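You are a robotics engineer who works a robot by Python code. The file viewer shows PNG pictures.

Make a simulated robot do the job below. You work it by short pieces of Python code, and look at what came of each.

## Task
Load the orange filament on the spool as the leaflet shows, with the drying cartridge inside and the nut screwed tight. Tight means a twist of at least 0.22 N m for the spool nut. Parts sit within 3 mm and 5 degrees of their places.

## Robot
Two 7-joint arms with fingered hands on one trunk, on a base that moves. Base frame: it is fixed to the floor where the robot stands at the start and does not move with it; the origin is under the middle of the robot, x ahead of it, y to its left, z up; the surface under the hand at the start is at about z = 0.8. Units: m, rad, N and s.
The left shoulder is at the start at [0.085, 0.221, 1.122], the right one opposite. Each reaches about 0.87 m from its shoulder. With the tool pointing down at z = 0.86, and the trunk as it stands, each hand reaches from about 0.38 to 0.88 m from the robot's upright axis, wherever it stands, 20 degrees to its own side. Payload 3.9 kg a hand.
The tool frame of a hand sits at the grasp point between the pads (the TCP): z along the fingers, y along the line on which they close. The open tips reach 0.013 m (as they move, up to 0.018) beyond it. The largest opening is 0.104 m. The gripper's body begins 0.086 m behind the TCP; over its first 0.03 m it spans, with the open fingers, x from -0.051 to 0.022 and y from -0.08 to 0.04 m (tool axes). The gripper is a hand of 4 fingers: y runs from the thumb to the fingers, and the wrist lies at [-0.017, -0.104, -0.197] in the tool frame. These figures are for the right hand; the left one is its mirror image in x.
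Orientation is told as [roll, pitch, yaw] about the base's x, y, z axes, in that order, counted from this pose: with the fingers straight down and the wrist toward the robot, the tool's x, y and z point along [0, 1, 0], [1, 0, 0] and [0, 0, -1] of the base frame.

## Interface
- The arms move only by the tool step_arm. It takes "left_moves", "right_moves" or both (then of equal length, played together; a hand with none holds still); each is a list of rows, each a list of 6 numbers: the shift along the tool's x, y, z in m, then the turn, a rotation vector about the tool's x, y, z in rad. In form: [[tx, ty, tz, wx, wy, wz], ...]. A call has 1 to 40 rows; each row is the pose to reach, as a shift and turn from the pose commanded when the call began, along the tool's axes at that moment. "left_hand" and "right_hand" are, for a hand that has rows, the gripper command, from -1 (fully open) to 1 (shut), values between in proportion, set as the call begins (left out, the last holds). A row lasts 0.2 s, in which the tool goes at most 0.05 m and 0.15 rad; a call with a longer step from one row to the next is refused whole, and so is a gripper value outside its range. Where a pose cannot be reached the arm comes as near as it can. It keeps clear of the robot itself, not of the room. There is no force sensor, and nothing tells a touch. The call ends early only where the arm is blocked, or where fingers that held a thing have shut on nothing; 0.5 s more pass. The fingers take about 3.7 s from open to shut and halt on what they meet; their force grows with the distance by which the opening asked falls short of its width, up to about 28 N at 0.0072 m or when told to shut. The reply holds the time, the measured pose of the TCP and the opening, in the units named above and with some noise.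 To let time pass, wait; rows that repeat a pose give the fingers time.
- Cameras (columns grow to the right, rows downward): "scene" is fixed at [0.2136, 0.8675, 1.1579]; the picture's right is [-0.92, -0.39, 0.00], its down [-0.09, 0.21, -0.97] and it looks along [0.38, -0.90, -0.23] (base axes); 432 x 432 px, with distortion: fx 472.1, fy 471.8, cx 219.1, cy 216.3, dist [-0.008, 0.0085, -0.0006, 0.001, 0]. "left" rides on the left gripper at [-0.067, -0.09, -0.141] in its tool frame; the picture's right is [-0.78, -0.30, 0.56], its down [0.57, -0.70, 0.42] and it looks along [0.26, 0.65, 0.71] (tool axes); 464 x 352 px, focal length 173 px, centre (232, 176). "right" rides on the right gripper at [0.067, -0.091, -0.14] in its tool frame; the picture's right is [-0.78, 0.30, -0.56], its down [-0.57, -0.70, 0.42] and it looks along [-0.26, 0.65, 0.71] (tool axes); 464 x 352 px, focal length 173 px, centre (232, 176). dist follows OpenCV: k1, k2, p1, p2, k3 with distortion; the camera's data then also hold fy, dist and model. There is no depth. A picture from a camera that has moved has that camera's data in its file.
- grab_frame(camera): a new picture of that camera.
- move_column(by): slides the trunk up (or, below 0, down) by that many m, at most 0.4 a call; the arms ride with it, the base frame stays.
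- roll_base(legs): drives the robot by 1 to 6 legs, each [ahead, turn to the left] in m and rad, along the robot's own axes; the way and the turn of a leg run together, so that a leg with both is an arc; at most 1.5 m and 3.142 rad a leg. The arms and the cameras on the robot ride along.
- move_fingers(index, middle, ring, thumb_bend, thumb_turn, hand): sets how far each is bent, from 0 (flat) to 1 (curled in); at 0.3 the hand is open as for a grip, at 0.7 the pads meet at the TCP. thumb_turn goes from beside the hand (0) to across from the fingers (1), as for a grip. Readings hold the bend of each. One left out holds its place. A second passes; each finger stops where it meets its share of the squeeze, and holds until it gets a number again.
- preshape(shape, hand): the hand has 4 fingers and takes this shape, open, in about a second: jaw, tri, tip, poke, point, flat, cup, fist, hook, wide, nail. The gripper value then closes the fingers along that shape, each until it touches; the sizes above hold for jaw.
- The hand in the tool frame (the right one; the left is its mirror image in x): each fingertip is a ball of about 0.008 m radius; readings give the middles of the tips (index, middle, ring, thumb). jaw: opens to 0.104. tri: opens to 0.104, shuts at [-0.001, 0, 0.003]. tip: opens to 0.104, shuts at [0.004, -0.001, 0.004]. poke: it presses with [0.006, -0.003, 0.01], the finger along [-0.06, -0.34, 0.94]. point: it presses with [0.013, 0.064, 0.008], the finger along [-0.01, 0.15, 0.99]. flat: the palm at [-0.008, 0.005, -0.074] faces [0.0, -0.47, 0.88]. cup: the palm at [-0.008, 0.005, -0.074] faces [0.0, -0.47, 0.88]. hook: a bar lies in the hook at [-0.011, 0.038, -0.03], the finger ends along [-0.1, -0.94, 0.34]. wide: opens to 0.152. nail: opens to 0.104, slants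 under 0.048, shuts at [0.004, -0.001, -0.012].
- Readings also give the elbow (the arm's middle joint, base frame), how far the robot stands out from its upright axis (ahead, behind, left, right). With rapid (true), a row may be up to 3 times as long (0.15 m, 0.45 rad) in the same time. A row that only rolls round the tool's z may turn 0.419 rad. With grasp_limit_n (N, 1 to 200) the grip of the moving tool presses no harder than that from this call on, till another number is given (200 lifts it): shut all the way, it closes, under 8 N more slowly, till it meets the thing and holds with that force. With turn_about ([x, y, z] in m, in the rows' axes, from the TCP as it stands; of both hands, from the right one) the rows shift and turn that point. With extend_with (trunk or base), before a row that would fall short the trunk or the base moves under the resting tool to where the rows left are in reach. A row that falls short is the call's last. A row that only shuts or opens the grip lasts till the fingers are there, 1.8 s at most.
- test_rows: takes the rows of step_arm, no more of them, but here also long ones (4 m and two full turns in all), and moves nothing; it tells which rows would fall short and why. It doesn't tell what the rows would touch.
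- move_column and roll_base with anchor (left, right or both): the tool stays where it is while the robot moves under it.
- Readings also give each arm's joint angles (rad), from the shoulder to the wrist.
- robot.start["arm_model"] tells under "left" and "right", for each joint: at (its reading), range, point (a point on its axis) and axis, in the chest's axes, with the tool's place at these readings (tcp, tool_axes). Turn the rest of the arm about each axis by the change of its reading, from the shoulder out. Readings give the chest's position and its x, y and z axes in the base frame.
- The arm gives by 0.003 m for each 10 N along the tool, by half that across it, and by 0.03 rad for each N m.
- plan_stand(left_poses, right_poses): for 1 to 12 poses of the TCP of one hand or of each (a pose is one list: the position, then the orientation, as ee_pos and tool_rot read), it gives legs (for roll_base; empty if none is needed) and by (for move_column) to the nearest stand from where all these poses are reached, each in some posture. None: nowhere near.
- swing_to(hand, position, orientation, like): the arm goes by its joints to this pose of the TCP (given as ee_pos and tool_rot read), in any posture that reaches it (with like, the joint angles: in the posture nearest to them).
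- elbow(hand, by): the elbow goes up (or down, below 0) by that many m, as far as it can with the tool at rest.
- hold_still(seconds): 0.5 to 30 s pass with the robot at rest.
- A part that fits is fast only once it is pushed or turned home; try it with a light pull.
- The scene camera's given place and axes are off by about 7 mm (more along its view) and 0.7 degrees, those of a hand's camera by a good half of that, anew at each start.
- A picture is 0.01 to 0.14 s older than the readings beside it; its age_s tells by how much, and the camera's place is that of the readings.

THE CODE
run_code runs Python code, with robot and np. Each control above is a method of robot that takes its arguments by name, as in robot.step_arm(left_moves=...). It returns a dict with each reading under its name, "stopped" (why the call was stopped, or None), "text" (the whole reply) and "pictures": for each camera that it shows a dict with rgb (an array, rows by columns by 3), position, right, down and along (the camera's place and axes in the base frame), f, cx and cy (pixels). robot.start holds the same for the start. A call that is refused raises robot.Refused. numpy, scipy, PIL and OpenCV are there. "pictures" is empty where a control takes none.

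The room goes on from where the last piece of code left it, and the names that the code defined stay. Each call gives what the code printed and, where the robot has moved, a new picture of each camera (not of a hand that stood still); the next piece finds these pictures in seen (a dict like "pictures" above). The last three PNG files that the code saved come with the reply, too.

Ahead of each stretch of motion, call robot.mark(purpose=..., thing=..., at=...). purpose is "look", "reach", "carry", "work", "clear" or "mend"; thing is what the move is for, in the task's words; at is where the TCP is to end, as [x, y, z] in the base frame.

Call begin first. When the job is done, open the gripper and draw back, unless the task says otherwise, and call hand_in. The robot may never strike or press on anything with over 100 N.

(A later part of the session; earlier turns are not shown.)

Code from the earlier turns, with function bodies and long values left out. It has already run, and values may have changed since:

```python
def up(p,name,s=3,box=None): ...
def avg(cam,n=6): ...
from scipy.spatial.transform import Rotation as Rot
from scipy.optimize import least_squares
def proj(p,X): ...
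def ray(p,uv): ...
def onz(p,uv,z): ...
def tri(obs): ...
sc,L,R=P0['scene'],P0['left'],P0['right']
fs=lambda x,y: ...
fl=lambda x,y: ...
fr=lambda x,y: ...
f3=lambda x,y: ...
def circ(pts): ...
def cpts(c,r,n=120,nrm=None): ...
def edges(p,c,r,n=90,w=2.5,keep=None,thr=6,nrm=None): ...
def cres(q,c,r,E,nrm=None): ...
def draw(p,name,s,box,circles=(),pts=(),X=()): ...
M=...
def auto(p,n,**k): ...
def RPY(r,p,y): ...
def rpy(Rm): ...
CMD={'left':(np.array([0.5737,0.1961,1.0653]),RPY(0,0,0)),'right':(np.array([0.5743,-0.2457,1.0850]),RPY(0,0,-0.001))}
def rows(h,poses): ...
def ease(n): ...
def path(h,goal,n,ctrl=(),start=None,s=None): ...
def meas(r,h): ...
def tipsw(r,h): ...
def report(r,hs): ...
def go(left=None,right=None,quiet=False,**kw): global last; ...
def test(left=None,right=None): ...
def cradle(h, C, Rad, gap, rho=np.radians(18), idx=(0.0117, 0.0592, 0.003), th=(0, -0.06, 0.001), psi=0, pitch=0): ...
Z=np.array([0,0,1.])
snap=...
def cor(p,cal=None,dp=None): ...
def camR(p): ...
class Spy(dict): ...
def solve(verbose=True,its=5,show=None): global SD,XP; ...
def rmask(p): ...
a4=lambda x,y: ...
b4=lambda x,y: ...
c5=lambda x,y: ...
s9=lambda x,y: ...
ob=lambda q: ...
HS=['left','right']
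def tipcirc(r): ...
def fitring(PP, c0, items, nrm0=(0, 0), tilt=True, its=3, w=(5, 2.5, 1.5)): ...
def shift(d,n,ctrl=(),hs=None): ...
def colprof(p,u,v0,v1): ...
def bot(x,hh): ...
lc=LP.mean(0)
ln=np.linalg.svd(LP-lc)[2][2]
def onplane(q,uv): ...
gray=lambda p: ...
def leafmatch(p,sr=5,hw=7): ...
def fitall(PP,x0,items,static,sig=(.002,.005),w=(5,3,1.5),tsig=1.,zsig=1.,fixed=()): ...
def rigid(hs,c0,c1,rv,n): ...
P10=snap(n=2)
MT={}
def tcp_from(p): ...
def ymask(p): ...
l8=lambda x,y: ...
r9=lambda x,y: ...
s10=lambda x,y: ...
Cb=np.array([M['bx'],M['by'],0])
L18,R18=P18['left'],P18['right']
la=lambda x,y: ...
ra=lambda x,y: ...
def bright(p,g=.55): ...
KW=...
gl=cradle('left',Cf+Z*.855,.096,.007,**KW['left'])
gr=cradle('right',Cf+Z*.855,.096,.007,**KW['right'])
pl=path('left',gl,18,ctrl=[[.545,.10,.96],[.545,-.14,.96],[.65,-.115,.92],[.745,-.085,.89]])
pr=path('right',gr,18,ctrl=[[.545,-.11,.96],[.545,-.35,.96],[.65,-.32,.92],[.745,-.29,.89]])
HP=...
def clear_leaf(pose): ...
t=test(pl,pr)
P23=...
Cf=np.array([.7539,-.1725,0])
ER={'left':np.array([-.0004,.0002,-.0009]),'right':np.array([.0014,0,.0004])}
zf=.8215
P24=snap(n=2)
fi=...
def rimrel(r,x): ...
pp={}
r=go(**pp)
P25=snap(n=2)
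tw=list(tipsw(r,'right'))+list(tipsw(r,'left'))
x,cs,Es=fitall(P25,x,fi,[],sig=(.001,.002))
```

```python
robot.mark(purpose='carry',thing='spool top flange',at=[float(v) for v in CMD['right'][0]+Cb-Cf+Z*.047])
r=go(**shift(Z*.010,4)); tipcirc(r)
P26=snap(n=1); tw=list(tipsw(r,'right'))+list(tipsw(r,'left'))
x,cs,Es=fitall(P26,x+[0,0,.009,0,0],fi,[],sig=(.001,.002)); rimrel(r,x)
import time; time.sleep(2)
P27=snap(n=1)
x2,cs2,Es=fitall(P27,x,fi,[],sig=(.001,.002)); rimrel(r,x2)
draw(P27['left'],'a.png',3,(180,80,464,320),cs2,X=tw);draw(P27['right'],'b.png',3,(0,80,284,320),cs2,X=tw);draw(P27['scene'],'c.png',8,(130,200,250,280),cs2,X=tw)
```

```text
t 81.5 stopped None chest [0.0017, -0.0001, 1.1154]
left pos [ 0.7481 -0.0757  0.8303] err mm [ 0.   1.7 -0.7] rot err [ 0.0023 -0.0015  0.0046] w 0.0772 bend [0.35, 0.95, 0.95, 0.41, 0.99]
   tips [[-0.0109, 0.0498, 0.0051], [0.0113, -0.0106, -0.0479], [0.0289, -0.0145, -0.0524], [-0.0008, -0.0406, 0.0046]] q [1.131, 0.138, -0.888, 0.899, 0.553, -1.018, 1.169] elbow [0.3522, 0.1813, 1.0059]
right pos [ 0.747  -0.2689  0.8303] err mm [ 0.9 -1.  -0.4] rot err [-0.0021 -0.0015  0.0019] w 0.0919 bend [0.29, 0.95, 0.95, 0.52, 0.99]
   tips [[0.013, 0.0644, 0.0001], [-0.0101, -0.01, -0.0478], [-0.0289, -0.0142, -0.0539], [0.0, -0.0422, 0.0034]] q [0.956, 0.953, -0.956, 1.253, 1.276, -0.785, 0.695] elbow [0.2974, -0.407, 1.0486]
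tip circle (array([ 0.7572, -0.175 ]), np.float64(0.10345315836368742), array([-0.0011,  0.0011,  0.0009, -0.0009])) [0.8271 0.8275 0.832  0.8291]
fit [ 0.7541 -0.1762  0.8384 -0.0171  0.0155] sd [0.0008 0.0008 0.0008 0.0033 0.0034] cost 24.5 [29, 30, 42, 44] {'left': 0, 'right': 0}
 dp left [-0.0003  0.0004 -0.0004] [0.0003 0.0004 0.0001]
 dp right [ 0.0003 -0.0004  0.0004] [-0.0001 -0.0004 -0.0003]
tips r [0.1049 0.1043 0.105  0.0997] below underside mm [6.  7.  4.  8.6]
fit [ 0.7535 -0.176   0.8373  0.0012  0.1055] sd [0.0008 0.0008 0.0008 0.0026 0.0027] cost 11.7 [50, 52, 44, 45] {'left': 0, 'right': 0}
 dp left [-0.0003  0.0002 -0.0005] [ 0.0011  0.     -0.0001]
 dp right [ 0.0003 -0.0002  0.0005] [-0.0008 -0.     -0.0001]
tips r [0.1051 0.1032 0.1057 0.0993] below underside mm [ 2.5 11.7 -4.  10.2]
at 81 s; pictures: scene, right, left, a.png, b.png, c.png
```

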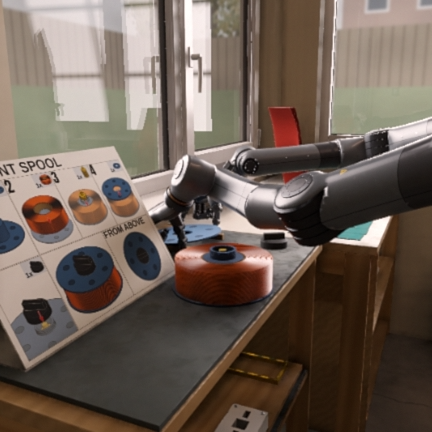

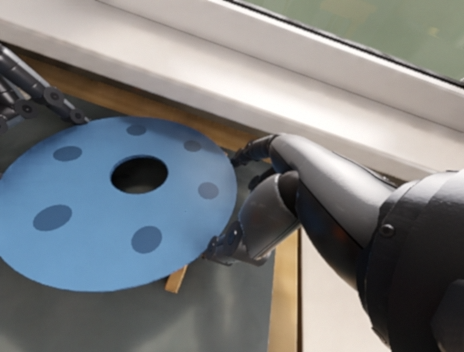

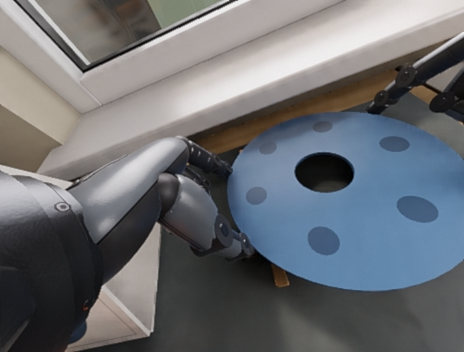

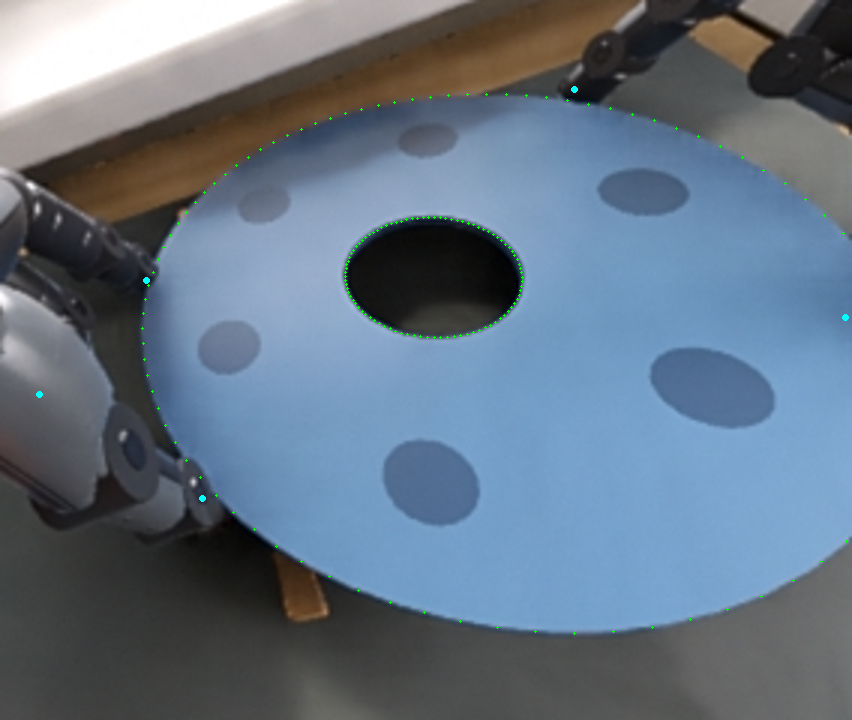

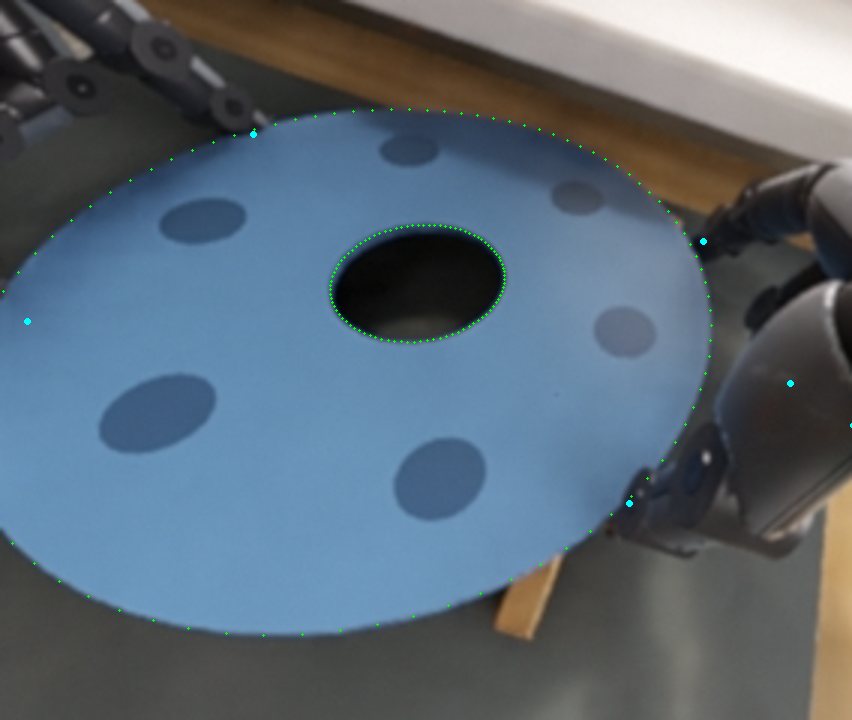

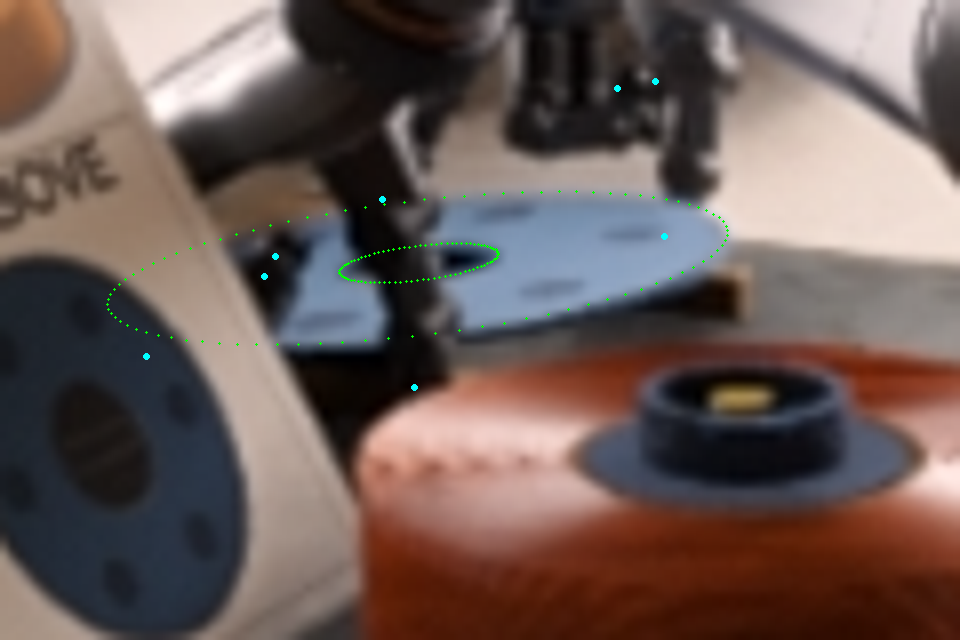

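```python
def lineX(obs,y):
    A=[];b=[]
    for p,u,v in obs:
        q=cor(p); n=np.cross(ray(q,u),ray(q,v)); n/=np.linalg.norm(n); A.append([n[0],n[2]]); b.append(n@q['position']-n[1]*y)
    return np.linalg.lstsq(np.array(A),np.array(b),rcond=None)[0]
print('sill top',lineX([(L18,la(0,190),la(510,0)),(L,f3(890,235),f3(1230,0))],-.17))
print('sill bottom',lineX([(L18,la(60,250),la(730,0)),(L,f3(920,290),f3(1320,0))],-.17))
def holegrip(C,psi,pitch=.03,zth=.8243):
    Q=RPY(0,pitch,psi); u=np.array([np.cos(psi),np.sin(psi),0]); v=np.array([-u[1],u[0],0])
    p=np.array([C[0],C[1],0])+u*.0626-v*.002; p[2]=zth-(Q@np.array([0,-.044,.0035]))[2]
    return p,Q
g=holegrip([.754,-.176],np.radians(15)); print(g[0],g[0]+g[1]@np.array([-.011,.044,.005]),g[0]+g[1]@np.array([-.033,.040,.001]),g[0]+g[1]@np.array([-.044,.072,-.04]))
test(right=[(g[0]+Z*.04,g[1]),g,holegrip(Cb,np.radians(15),-.15,.9)]);
```

```text
sill top [1.0181 0.797 ]
sill bottom [0.7859 0.9189]
[ 0.815  -0.1617  0.8265] [ 0.8602 -0.161   0.8202] [ 0.8621 -0.1833  0.8243] [ 0.897  -0.1853  0.8643]
right hand would fall short: row 3 (row 3: the arm would meet the other arm; short by 0.321 m and 0.175 rad; the last pose is in reach with the trunk moved by -0.1 m; with extend_with the robot looks for a place from which the rows are in reach)
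right fingertips at the last pose, as now bent (base frame): [[0.661, 0.104, 0.92], [0.589, 0.06, 0.956], [0.59, 0.042, 0.961], [0.564, 0.065, 0.901]]
at 81 s; pictures: scene
```

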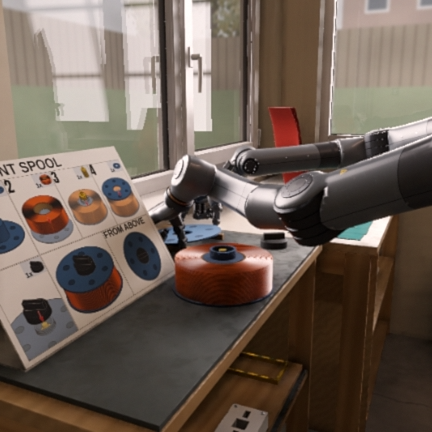

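```python
s6=lambda x,y:np.array([130+x/6,160+y/6])
print('sill top',lineX([(L18,la(0,190),la(510,0)),(L,f3(890,235),f3(1230,0)),(sc,s6(130,318),s6(560,135))],-.17))
print('sill bottom',lineX([(L18,la(60,250),la(730,0)),(L,f3(920,290),f3(1320,0)),(sc,s6(135,360),s6(520,185))],-.17))
print('table back edge',[onz(cor(L18),la(*u),.81) for u in [(100,265),(760,5)]],'mat',[onz(cor(L18),la(*u),.81) for u in [(220,335),(850,80)]])
up(bright(P10['scene'],.8),'a.png',8,(130,160,260,250)); up(bright(P23['left'],.8),'b.png',5,(150,0,464,180));up(bright(L,.8),'c.png',7,(270,0,464,130))
```

```text
sill top [0.9952 0.8122]
sill bottom [0.8628 0.8547]
table back edge [array([ 0.9334, -0.0236,  0.81  ]), array([ 0.8958, -0.3175,  0.81  ])] mat [array([ 0.855 , -0.0727,  0.81  ]), array([ 0.8412, -0.3107,  0.81  ])]
at 81 s; pictures: a.png, b.png, c.png
```

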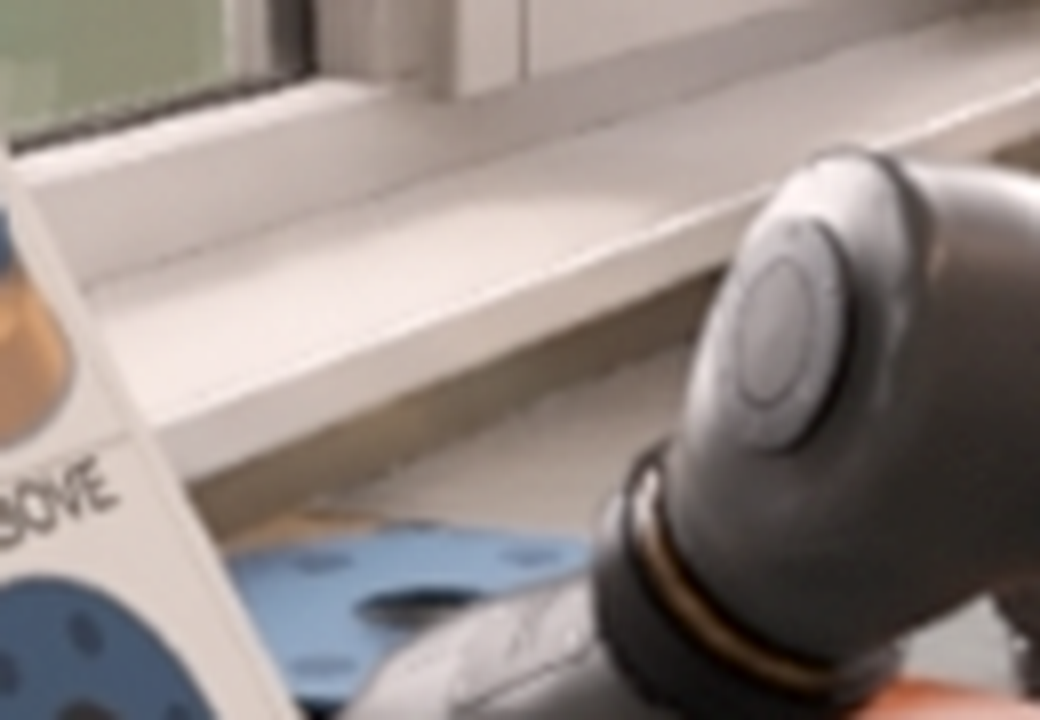

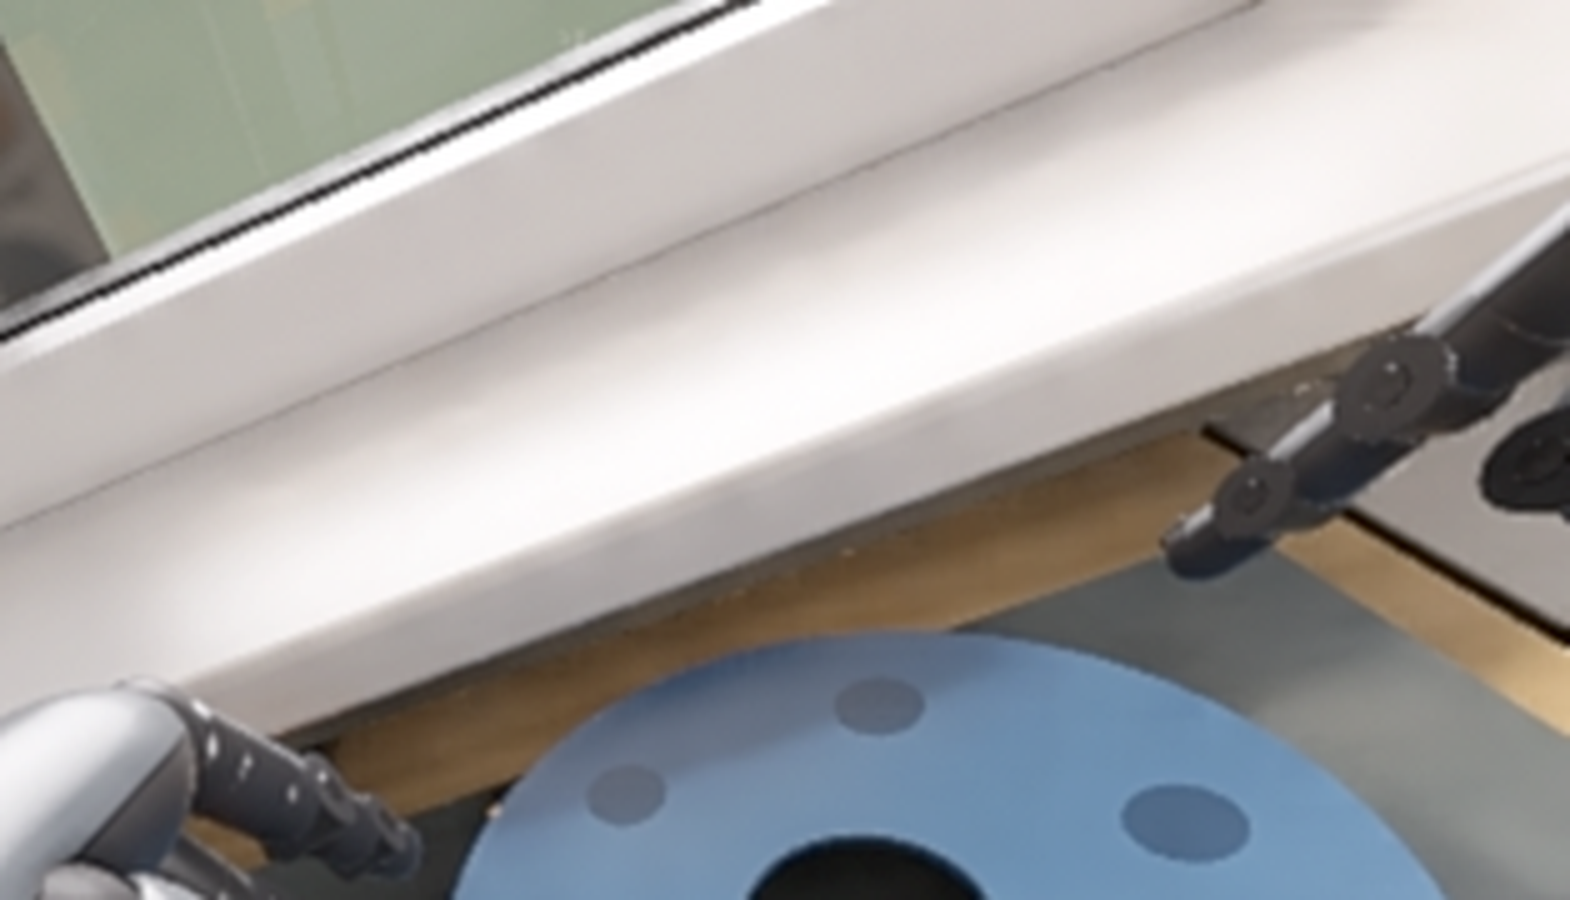

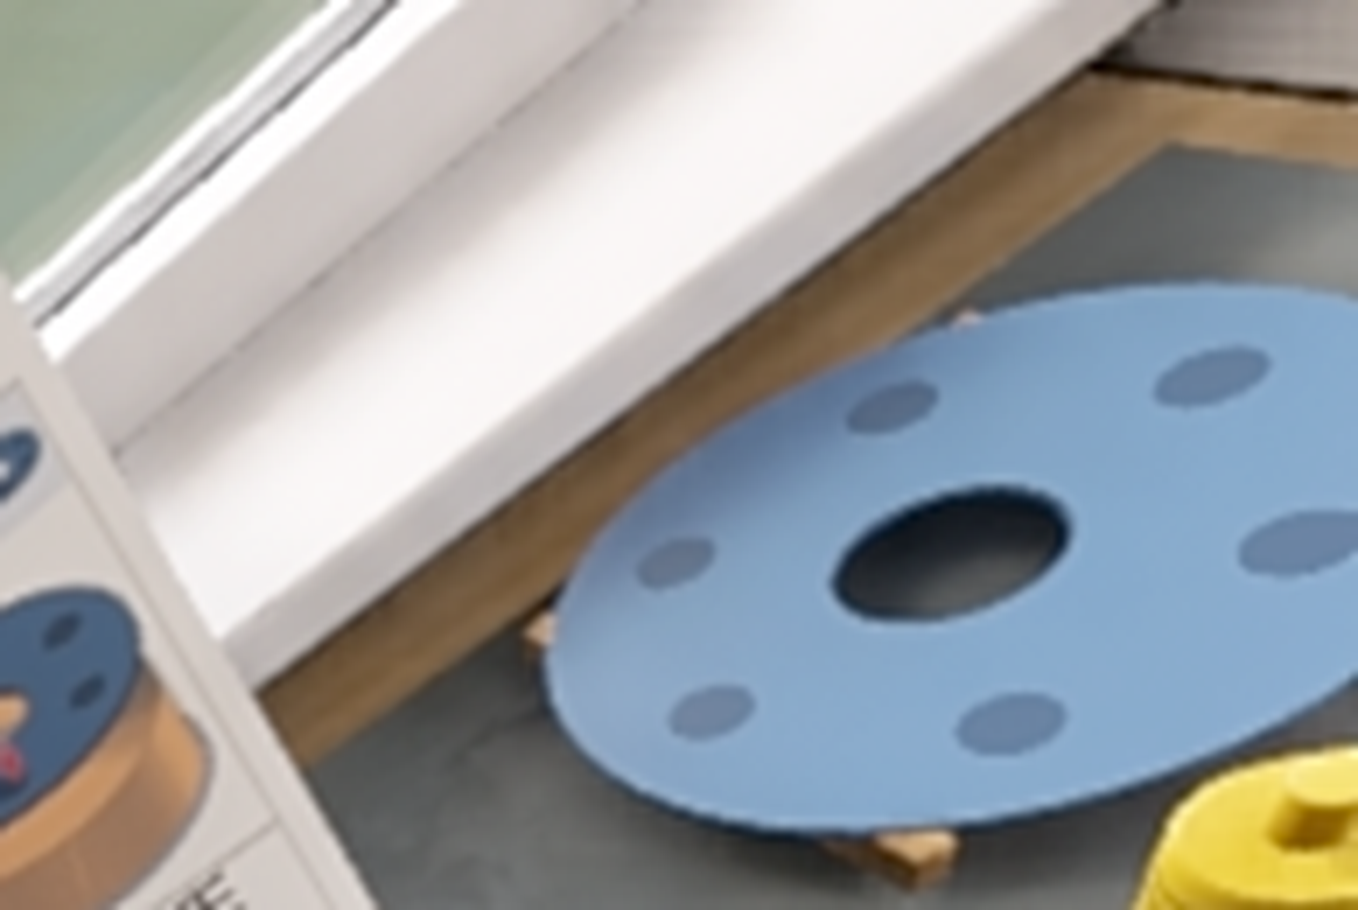

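```python
a_=lambda x,y:np.array([130+x/8,160+y/8]); b_=lambda x,y:np.array([150+x/5,y/5]); c_=lambda x,y:np.array([270+x/7,y/7])
botl=[(sc,a_(190,484)),(sc,a_(715,264)),(P23['left'],b_(285,735)),(P23['left'],b_(850,528)),(P23['left'],b_(1410,317)),(L,c_(260,691)),(L,c_(700,360)),(L,c_(1160,8))]
topl=[(sc,a_(160,426)),(sc,a_(760,192)),(P23['left'],b_(200,700)),(P23['left'],b_(1000,380)),(P23['left'],b_(1560,168)),(L,c_(225,638)),(L,c_(1060,5))]
def f(v):
    o=[]
    for ob,z in ((botl,v[1]),(topl,v[2])):
        for p,u in ob:
            q=cor(p); n=np.cross([v[3],1,0],np.array([v[0],-.17,z])-q['position']); o.append(n@ray(q,u)/np.linalg.norm(n)*q['f'])
    return o
s=least_squares(f,[.9,.84,.87,.04]); print(s.x,s.fun,np.sqrt(np.diag(np.linalg.inv(s.jac.T@s.jac)))*.5)
```

```text
[0.8645 0.8495 0.8752 0.0194] [-0.1898 -0.0204 -0.547   0.0749 -0.2032  0.3582  0.7996  0.6974  0.3105  0.2246  0.9508 -0.8641 -0.2784 -1.1336  0.6236] [0.0029 0.0023 0.002  0.0036]
at 81 s; pictures: none, as the robot has not moved
```

```python
pp={}
for h in HS:
    sg=1 if h=='left' else -1; p,Q=CMD[h]; w_=.0105 if h=='left' else .015
    a=path(h,(p+[0,sg*w_,-.0075],Q),6,ctrl=[p+[0,sg*.002,-.009]]); pp[h]=a+path(h,(a[-1][0]+Z*.042,Q),4,start=a[-1])
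print(min(clear_leaf(q) for q in pp['left']))
robot.mark(purpose='mend',thing='spool top flange',at=[.693,-.176,.829])
r=go(**pp)
r=robot.preshape(shape='tri',hand='right'); report(r,['right'])
P28=snap(n=3)
fi=[('left',0,M['rf'],lambda u,P:u[0]>262),('right',0,M['rf'],lambda u,P:u[0]<198),('left',0,M['rfi'],lambda u,P:u[1]>186),('right',0,M['rfi'],lambda u,P:u[1]>190)]
x,cs,Es=fitall(P28,np.r_[.754,-.176,M['zf'],0,0],fi,[],sig=(.0008,.002),w=(5,5,3,1.5),zsig=.0005)
draw(P28['left'],'a.png',3,(180,80,464,320),cs);draw(P28['right'],'b.png',3,(0,80,284,320),cs)
```

```text
0.008865484359639882
t 83.9 stopped None chest [0.0016, -0.0001, 1.1158]
left pos [ 0.7491 -0.0666  0.8658] err mm [1.  0.3 0.3] rot err [ 0.0015 -0.0036  0.0026] w 0.0741 bend [0.33, 0.95, 0.95, 0.48, 0.98]
   tips [[-0.0121, 0.0569, 0.004], [0.0113, -0.0106, -0.0479], [0.0289, -0.0145, -0.0524], [-0.0033, -0.0328, 0.0025]] q [1.15, 0.197, -0.869, 0.993, 0.592, -1.091, 1.161] elbow [0.3564, 0.1971, 1.0184]
right pos [ 0.7478 -0.2853  0.8647] err mm [ 1.7 -2.4 -0.5] rot err [-0.001  -0.0006 -0.0022] w 0.0911 bend [0.29, 0.95, 0.95, 0.54, 0.98]
   tips [[0.0139, 0.0642, -0.0007], [-0.0101, -0.01, -0.0478], [-0.0289, -0.0142, -0.0539], [0.0031, -0.0405, 0.0029]] q [0.981, 0.998, -0.918, 1.272, 1.316, -0.845, 0.668] elbow [0.2964, -0.4138, 1.0628]
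t 84.8 stopped None chest [0.0016, -0.0001, 1.1158]
right pos [ 0.7477 -0.2852  0.8642] err mm [ 1.6 -2.3 -1. ] rot err [-0.001  -0.0006 -0.0022] w 0.1025 bend [0.31, 0.32, 0.95, 0.3, 0.98]
   tips [[0.012, 0.0584, 0.0034], [-0.0107, 0.0571, 0.0052], [-0.0304, -0.0066, -0.0539], [0.0002, -0.0603, 0.001]] q [0.981, 0.997, -0.918, 1.272, 1.318, -0.845, 0.668] elbow [0.2964, -0.4138, 1.0628]
fit [ 0.7599 -0.1762  0.8292 -0.0012 -0.0025] sd [0.0006 0.0007 0.0004 0.0034 0.0032] cost 8.5 [68, 67, 44, 39] {'left': 0, 'right': 0}
 dp left [-0.0006  0.0001 -0.0009] [ 0.0014  0.0006 -0.0002]
 dp right [ 0.0006 -0.0001  0.0007] [-0.0005 -0.0005 -0.0004]
at 85 s; pictures: scene, right, left, a.png, b.png
```

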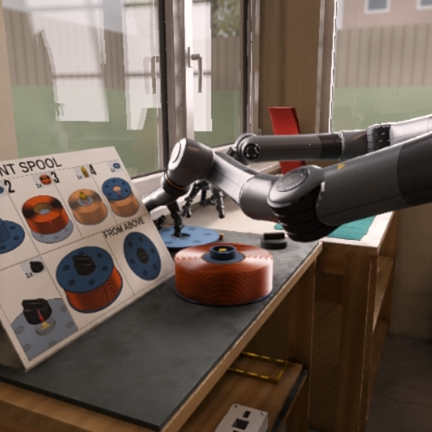

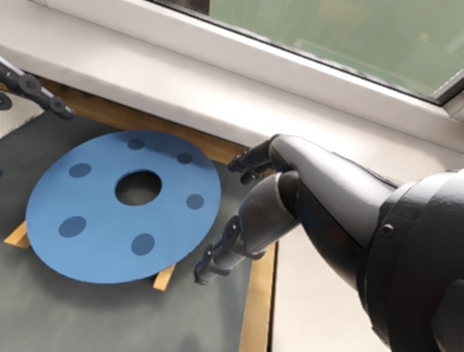

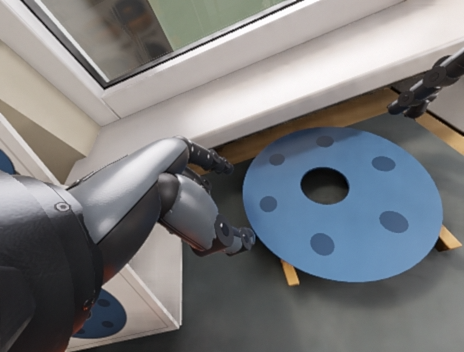

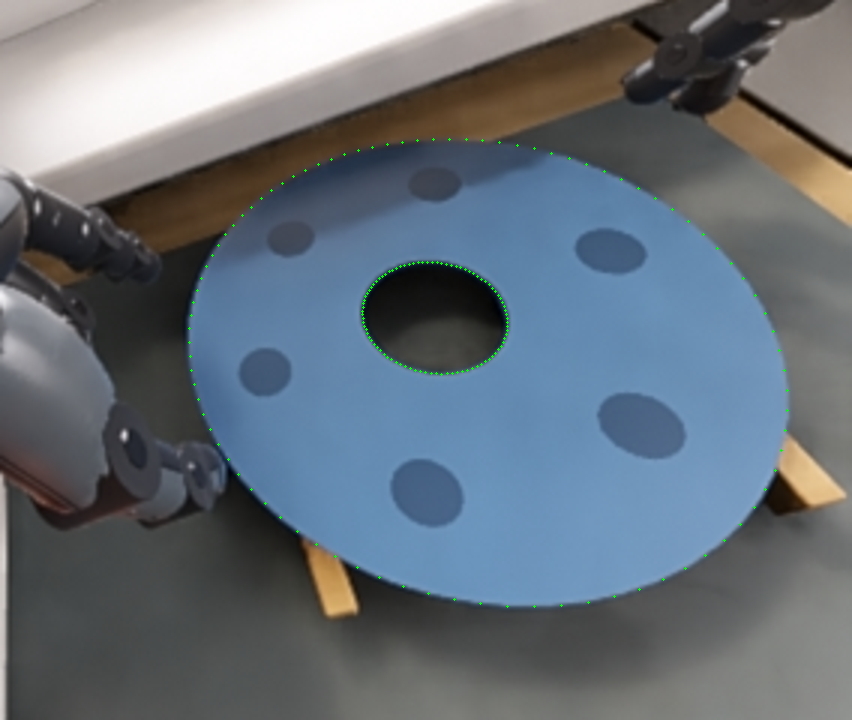

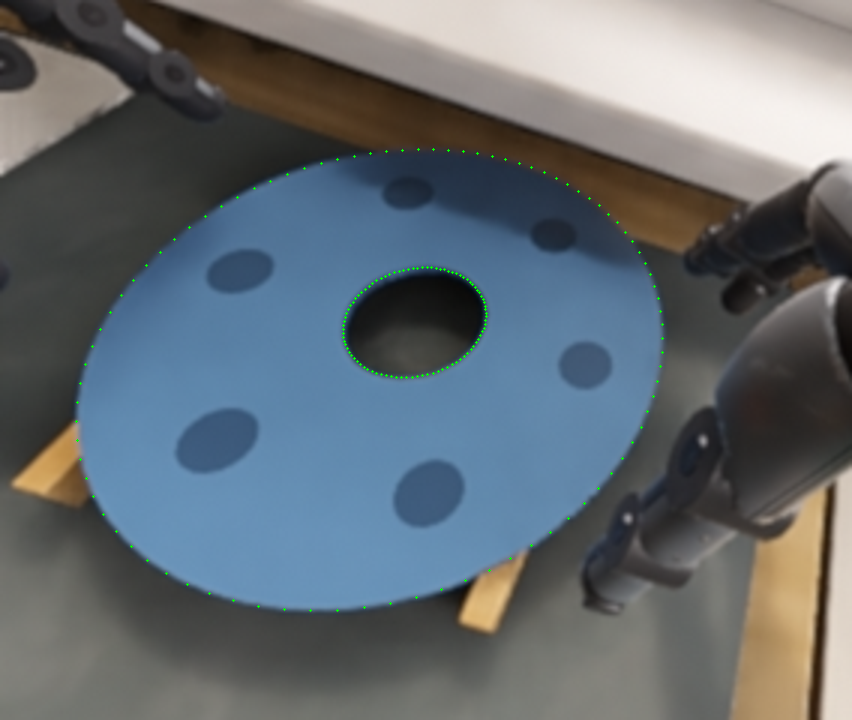

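```python
Cf=np.array([x[0],x[1],0]); M['fx'],M['fy']=x[:2]; psi=np.radians(10); uu=np.array([np.cos(psi),np.sin(psi),0]); vv=np.array([-uu[1],uu[0],0])
def holegrip(C,pitch,zfing):
    Q=RPY(0,pitch,psi); return np.array([C[0],C[1],zfing])-uu*.0167-Q@np.array([0,.0447,.005]),Q
eR=np.array([.0013,-.0007,-.0004])
g=holegrip(Cf-eR,-.03,.8243+.0004); pre=(g[0]+Z*.022,g[1])
pl=path('left',(np.array([.555,.24,.93]),RPY(-np.radians(18),0,-np.radians(10))),20,ctrl=[[.72,-.085,.92],[.55,-.12,.97],[.54,.06,.975]])
pr=path('right',pre,20,ctrl=[[.74,-.27,.88],pre[0]+Z*.03],s=np.r_[np.zeros(7),ease(13)])
print([round(clear_leaf(q),3) for q in pl]); print([round(np.linalg.norm(a+Qa@MT['left'][0]-b-Qb@MT['right'][0]),3) for (a,Qa),(b,Qb) in zip(pl,pr)])
t=test(pl,pr)
if t['text'].startswith('every row'):
    robot.mark(purpose='reach',thing='spool top flange',at=[float(v) for v in g[0]])
    r=go(pl,pr,right_hand=-.76,left_hand=-1)
    P29=snap(); tw=list(tipsw(r,'right'))
    fi=[('left',0,M['rf'],lambda u,P:u[0]<340),('right',0,M['rf'],lambda u,P:u[0]<222 or u[1]<135),('right',0,M['rfi'],lambda u,P:u[0]<220)]
    x,cs,Es=fitall(P29,np.r_[Cf+Z*M['zf'],0,0],fi,[('left','necki',None)],sig=(.0008,.002),tsig=1e-4,zsig=.0003)
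    print('tcp',tcp_from(P29['right'])[0]-CMD['right'][0]); print(np.array(tw)-Cf)
    draw(P29['left'],'a.png',6,(290,10,464,130),cs,X=tw);draw(P29['right'],'b.png',4,(100,90,340,310),cs,Es['right'],X=tw);draw(P29['scene'],'c.png',8,(130,180,250,280),cs,X=tw)
```

```text
[np.float64(0.01), np.float64(0.012), np.float64(0.016), np.float64(0.02), np.float64(0.024), np.float64(0.028), np.float64(0.04), np.float64(0.058), np.float64(0.069), np.float64(0.075), np.float64(0.085), np.float64(0.099), np.float64(0.108), np.float64(0.113), np.float64(0.113), np.float64(0.112), np.float64(0.109), np.float64(0.105), np.float64(0.103), np.float64(0.102)]
[np.float64(0.166), np.float64(0.165), np.float64(0.164), np.float64(0.164), np.float64(0.166), np.float64(0.174), np.float64(0.188), np.float64(0.208), np.float64(0.23), np.float64(0.252), np.float64(0.272), np.float64(0.291), np.float64(0.307), np.float64(0.322), np.float64(0.338), np.float64(0.356), np.float64(0.373), np.float64(0.39), np.float64(0.402), np.float64(0.406)]
every row is in reach
left fingertips at the last pose, as now bent (base frame): [[0.608, 0.218, 0.93], [0.548, 0.267, 0.972], [0.549, 0.286, 0.972], [0.522, 0.242, 0.928]]
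right fingertips at the last pose, as now bent (base frame): [[0.753, -0.165, 0.849], [0.757, -0.188, 0.847], [0.695, -0.218, 0.904], [0.639, -0.197, 0.848]]
t 89.1 stopped None chest [0.0015, 0.0002, 1.1156]
left pos [0.5549 0.2403 0.9292] err mm [-0.1  0.3 -0.8] rot err [ 0.001  -0.0012  0.0015] w 0.0963 bend [0.3, 0.3, 0.3, 0.36, 0.98]
   tips [[-0.0117, 0.0589, 0.0032], [0.0109, 0.0592, 0.0032], [0.0349, 0.0605, 0.0007], [-0.0003, -0.0598, 0.0011]] q [0.281, 0.963, -0.096, 2.136, 1.093, -1.33, 0.588] elbow [0.169, 0.4552, 0.9653]
right pos [ 0.6981 -0.1857  0.8497] err mm [ 0.1  0.5 -0.7] rot err [0.002  0.0003 0.0015] w 0.0911 bend [0.35, 0.35, 0.95, 0.37, 0.98]
   tips [[0.0107, 0.0495, 0.0065], [-0.0109, 0.0528, 0.0043], [-0.0304, -0.0066, -0.0539], [-0.0008, -0.054, 0.0025]] q [1.004, 0.991, -1.098, 1.628, 0.876, -0.939, 0.817] elbow [0.2966, -0.4097, 1.062]
fit [ 0.7579 -0.1763  0.829  -0.     -0.    ] sd [0.0006 0.0006 0.0003 0.0001 0.0001] cost 9.9 [39, 44, 16, 90] {'left': 17, 'right': 0}
 dp left [-0.0011  0.0009  0.0004] [-0.001  -0.0015 -0.0007]
 dp right [-0.0002  0.0009 -0.0002] [0.0005 0.0011 0.0009]
tcp [-0.0002  0.0003 -0.0007]
[[-0.0148  0.0097  0.8447]
 [-0.0078 -0.011   0.847 ]
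 [-0.0645 -0.041   0.9033]
 [-0.1147 -0.0197  0.8456]]
at 89 s; pictures: scene, right, left, a.png, b.png, c.png
```

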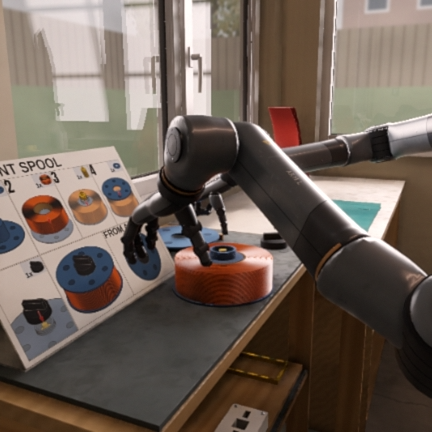

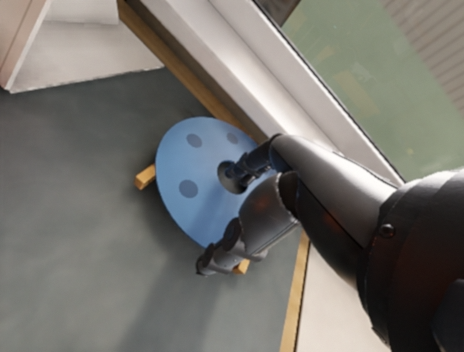

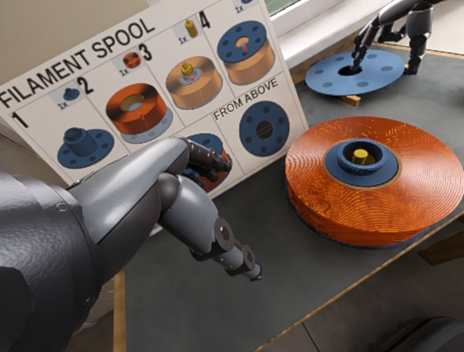

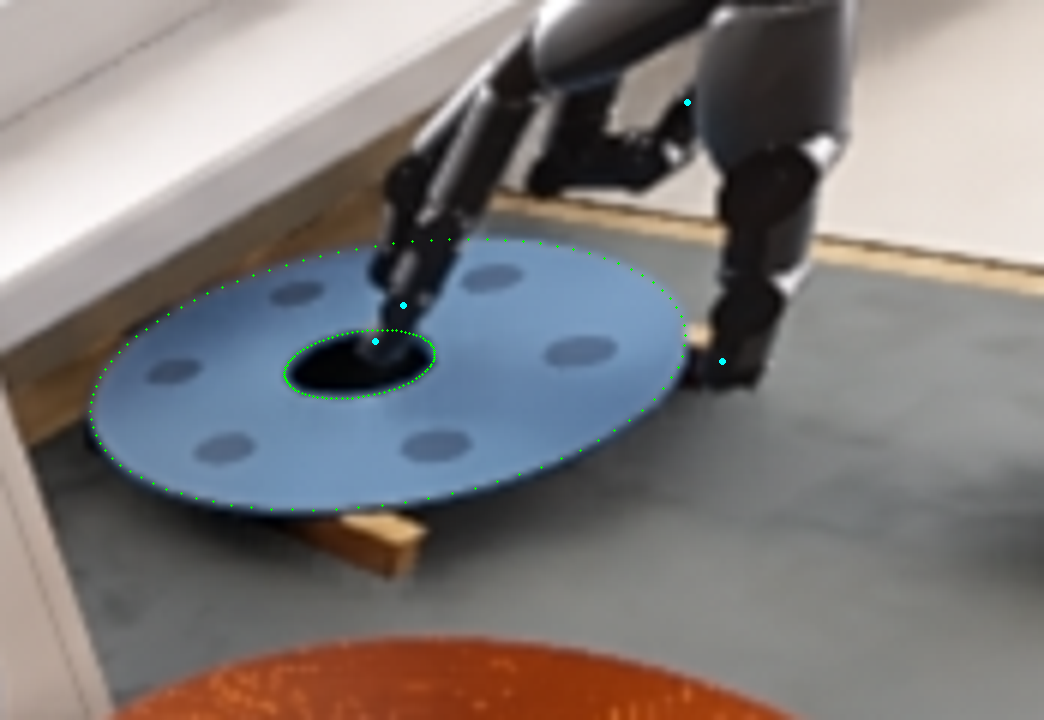

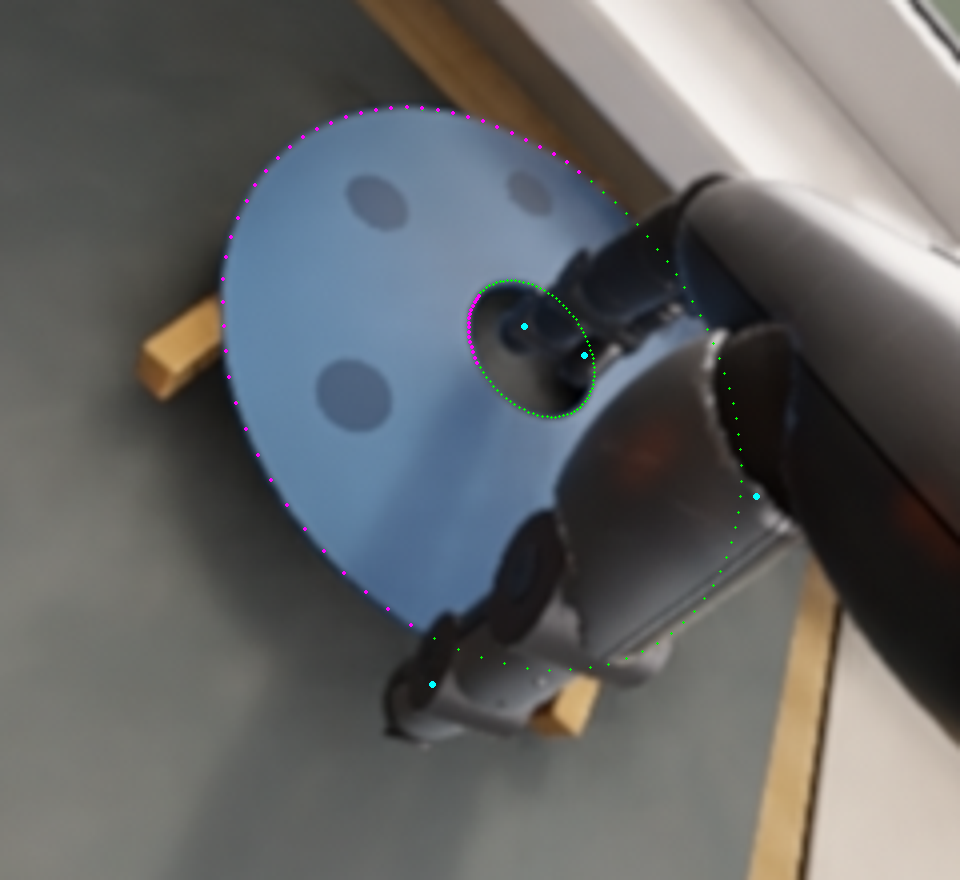

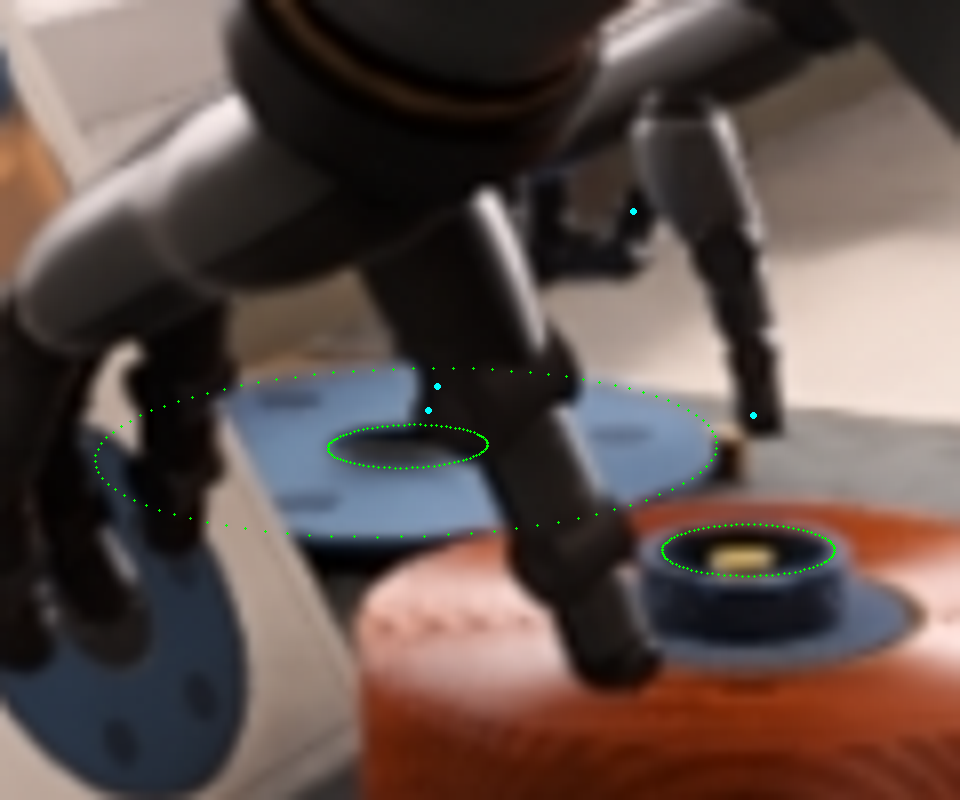

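```python
Cf=np.array([x[0],x[1],0])
r=go(**shift(np.array([.0003,-.0005,-.022]),5,hs=['right']))
r=go(right=[CMD['right']],right_hand=1,grasp_limit_n=12)
P30=snap(n=3); tw=list(tipsw(r,'right'))
def rimrel(r,x):
    Q=Rot.from_rotvec([x[3],x[4],0]).as_matrix(); T=(tipsw(r,'right')[[0,1,3]]-x[:3])@Q
    print('tips r',np.hypot(T[:,0],T[:,1]),'below underside mm',np.round(-1000*(T[:,2]+.003),1))
fi=[('left',0,M['rf'],lambda u,P:u[0]<340 or (u[1]>82 and u[0]<385)),('right',0,M['rf'],lambda u,P:(u[0]<222 and u[1]<240) or u[1]<130)]
x,cs,Es=fitall(P30,x,fi,[('left','necki',None)],sig=(.0008,.002),w=(6,4,3,1.5)); rimrel(r,x)
draw(P30['left'],'a.png',6,(290,10,464,130),cs,X=tw);draw(P30['right'],'b.png',4,(100,90,340,310),cs,Es['right'],X=tw)
```

```text
t 92.5 stopped None chest [0.0016, 0.0001, 1.1156]
right pos [ 0.6996 -0.1883  0.8292] err mm [ 1.3 -1.6  0.8] rot err [0.002  0.0003 0.0015] w 0.0911 bend [0.35, 0.35, 0.95, 0.37, 0.98]
   tips [[0.0107, 0.0495, 0.0065], [-0.0109, 0.0528, 0.0043], [-0.0304, -0.0066, -0.0539], [-0.0008, -0.054, 0.0025]] q [0.977, 0.969, -1.108, 1.597, 0.846, -0.906, 0.82] elbow [0.2945, -0.406, 1.0529]
t 94.4 stopped None chest [0.0016, 0.0001, 1.1156]
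right pos [ 0.6997 -0.1884  0.8288] err mm [ 1.4 -1.7  0.4] rot err [0.002  0.0003 0.0015] w 0.068 bend [0.42, 0.42, 0.99, 0.46, 0.99]
   tips [[0.0113, 0.0441, 0.0032], [-0.0113, 0.0454, 0.0041], [-0.0303, -0.0067, -0.0588], [0.0005, -0.0402, 0.0025]] q [0.977, 0.967, -1.108, 1.595, 0.848, -0.906, 0.819] elbow [0.2974, -0.409, 1.0515]
fit [ 0.7591 -0.1761  0.8283  0.0011 -0.0051] sd [0.0009 0.0007 0.0009 0.007  0.0045] cost 9.3 [50, 44, 90] {'left': 16, 'right': 0}
 dp left [-0.0002  0.0009 -0.0008] [-0.0003 -0.0002 -0.    ]
 dp right [-0.0002 -0.     -0.0003] [-0.      0.0008 -0.0001]
tips r [0.019  0.02   0.1008] below underside mm [-1.7 -0.8 -0.3]
at 95 s; pictures: scene, right, a.png, b.png
```

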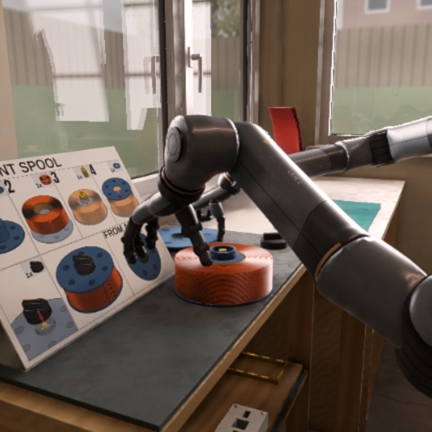

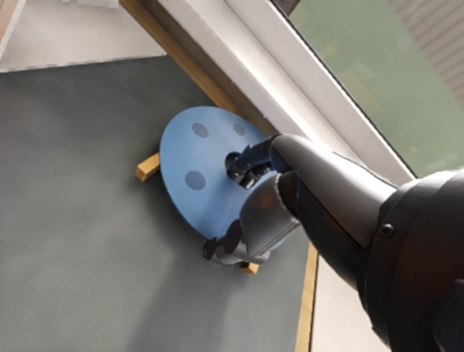

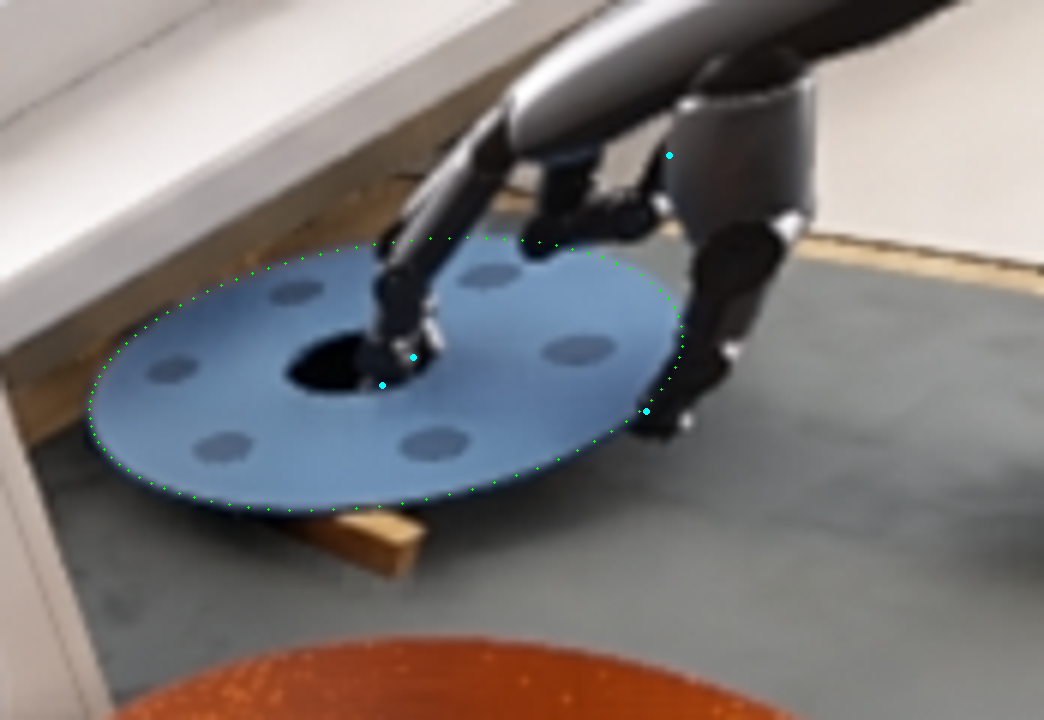

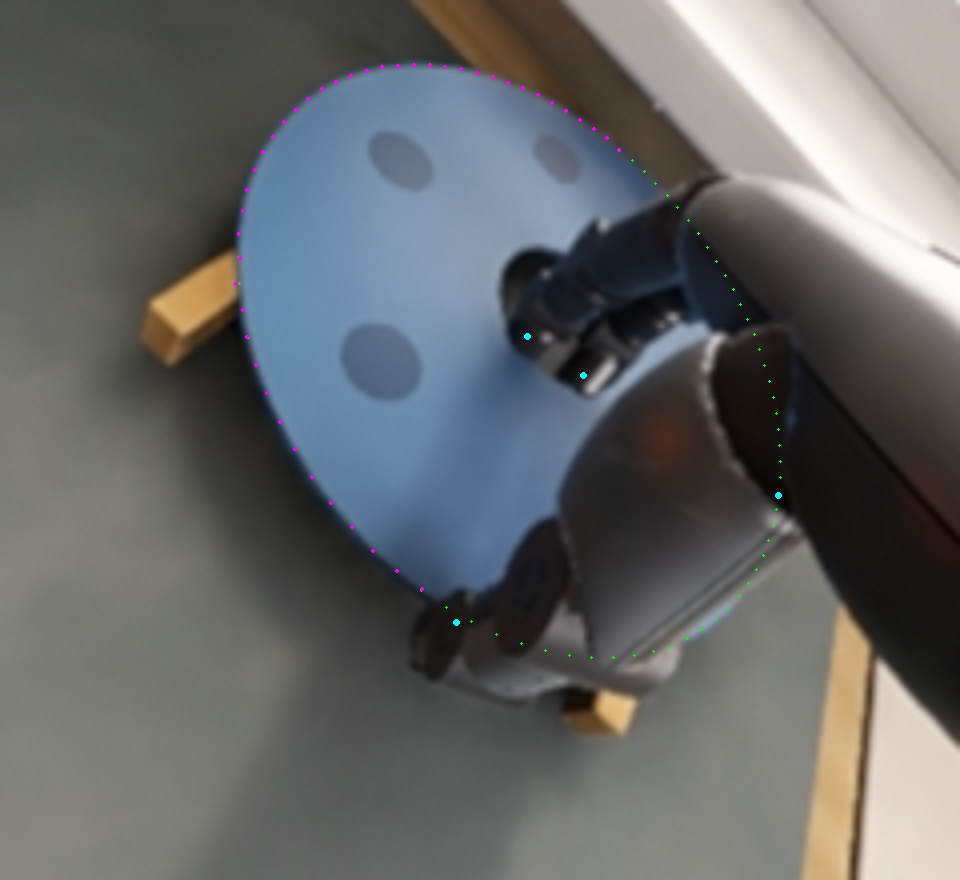

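```python
c=tipsw(r,'right')[3]
r=go(**rigid(['right'],c,c-Z*.0015,vv*.028,3),grasp_limit_n=3)
r=go(right=[CMD['right']],right_hand=1,grasp_limit_n=12)
P31=snap(n=2); tw=list(tipsw(r,'right')); print(np.array(tw))
x,cs,Es=fitall(P31,x,fi,[('left','necki',None)],sig=(.0008,.002),w=(6,4,3,1.5)); rimrel(r,x)
draw(P31['left'],'a.png',6,(290,10,464,130),cs,X=tw);draw(P31['right'],'b.png',4,(100,90,340,310),cs,Es['right'],X=tw)
```

```text
t 97.6 stopped None chest [0.0012, 0.0003, 1.1156]
right pos [ 0.6981 -0.1861  0.8272] err mm [-0.3  0.6  1.4] rot err [0.0024 0.0035 0.0035] w 0.0713 bend [0.41, 0.41, 1.0, 0.44, 0.99]
   tips [[0.011, 0.0447, 0.0045], [-0.0113, 0.0454, 0.0041], [-0.0304, -0.0045, -0.0625], [0.0009, -0.0425, 0.0034]] q [0.991, 0.956, -1.112, 1.578, 0.885, -0.927, 0.794] elbow [0.3031, -0.4038, 1.0513]
t 98.3 stopped None chest [0.0013, 0.0001, 1.1155]
right pos [ 0.6981 -0.187   0.826 ] err mm [-0.3 -0.3  0.2] rot err [0.0023 0.0045 0.0025] w 0.0693 bend [0.42, 0.42, 1.0, 0.45, 0.99]
   tips [[0.0111, 0.0437, 0.0039], [-0.0107, 0.0438, 0.0041], [-0.0304, -0.0045, -0.0625], [0.0016, -0.0414, 0.0024]] q [0.991, 0.955, -1.114, 1.576, 0.888, -0.929, 0.792] elbow [0.3031, -0.4038, 1.0513]
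[[ 0.7392 -0.1684  0.822 ]
 [ 0.7431 -0.1898  0.8218]
 [ 0.6992 -0.2179  0.8884]
 [ 0.6571 -0.1927  0.8237]]
fit [ 0.7586 -0.1761  0.8278  0.0054 -0.0077] sd [0.0009 0.0007 0.0009 0.007  0.0046] cost 10.2 [51, 46, 90] {'left': 15, 'right': 0}
 dp left [-0.0002  0.0008 -0.0009] [-0.0005 -0.0004 -0.0001]
 dp right [-0.0006 -0.0002 -0.0006] [-0.0004  0.0013 -0.0003]
tips r [0.0209 0.0207 0.1029] below underside mm [2.6 2.8 0.2]
at 98 s; pictures: scene, right, a.png, b.png
```

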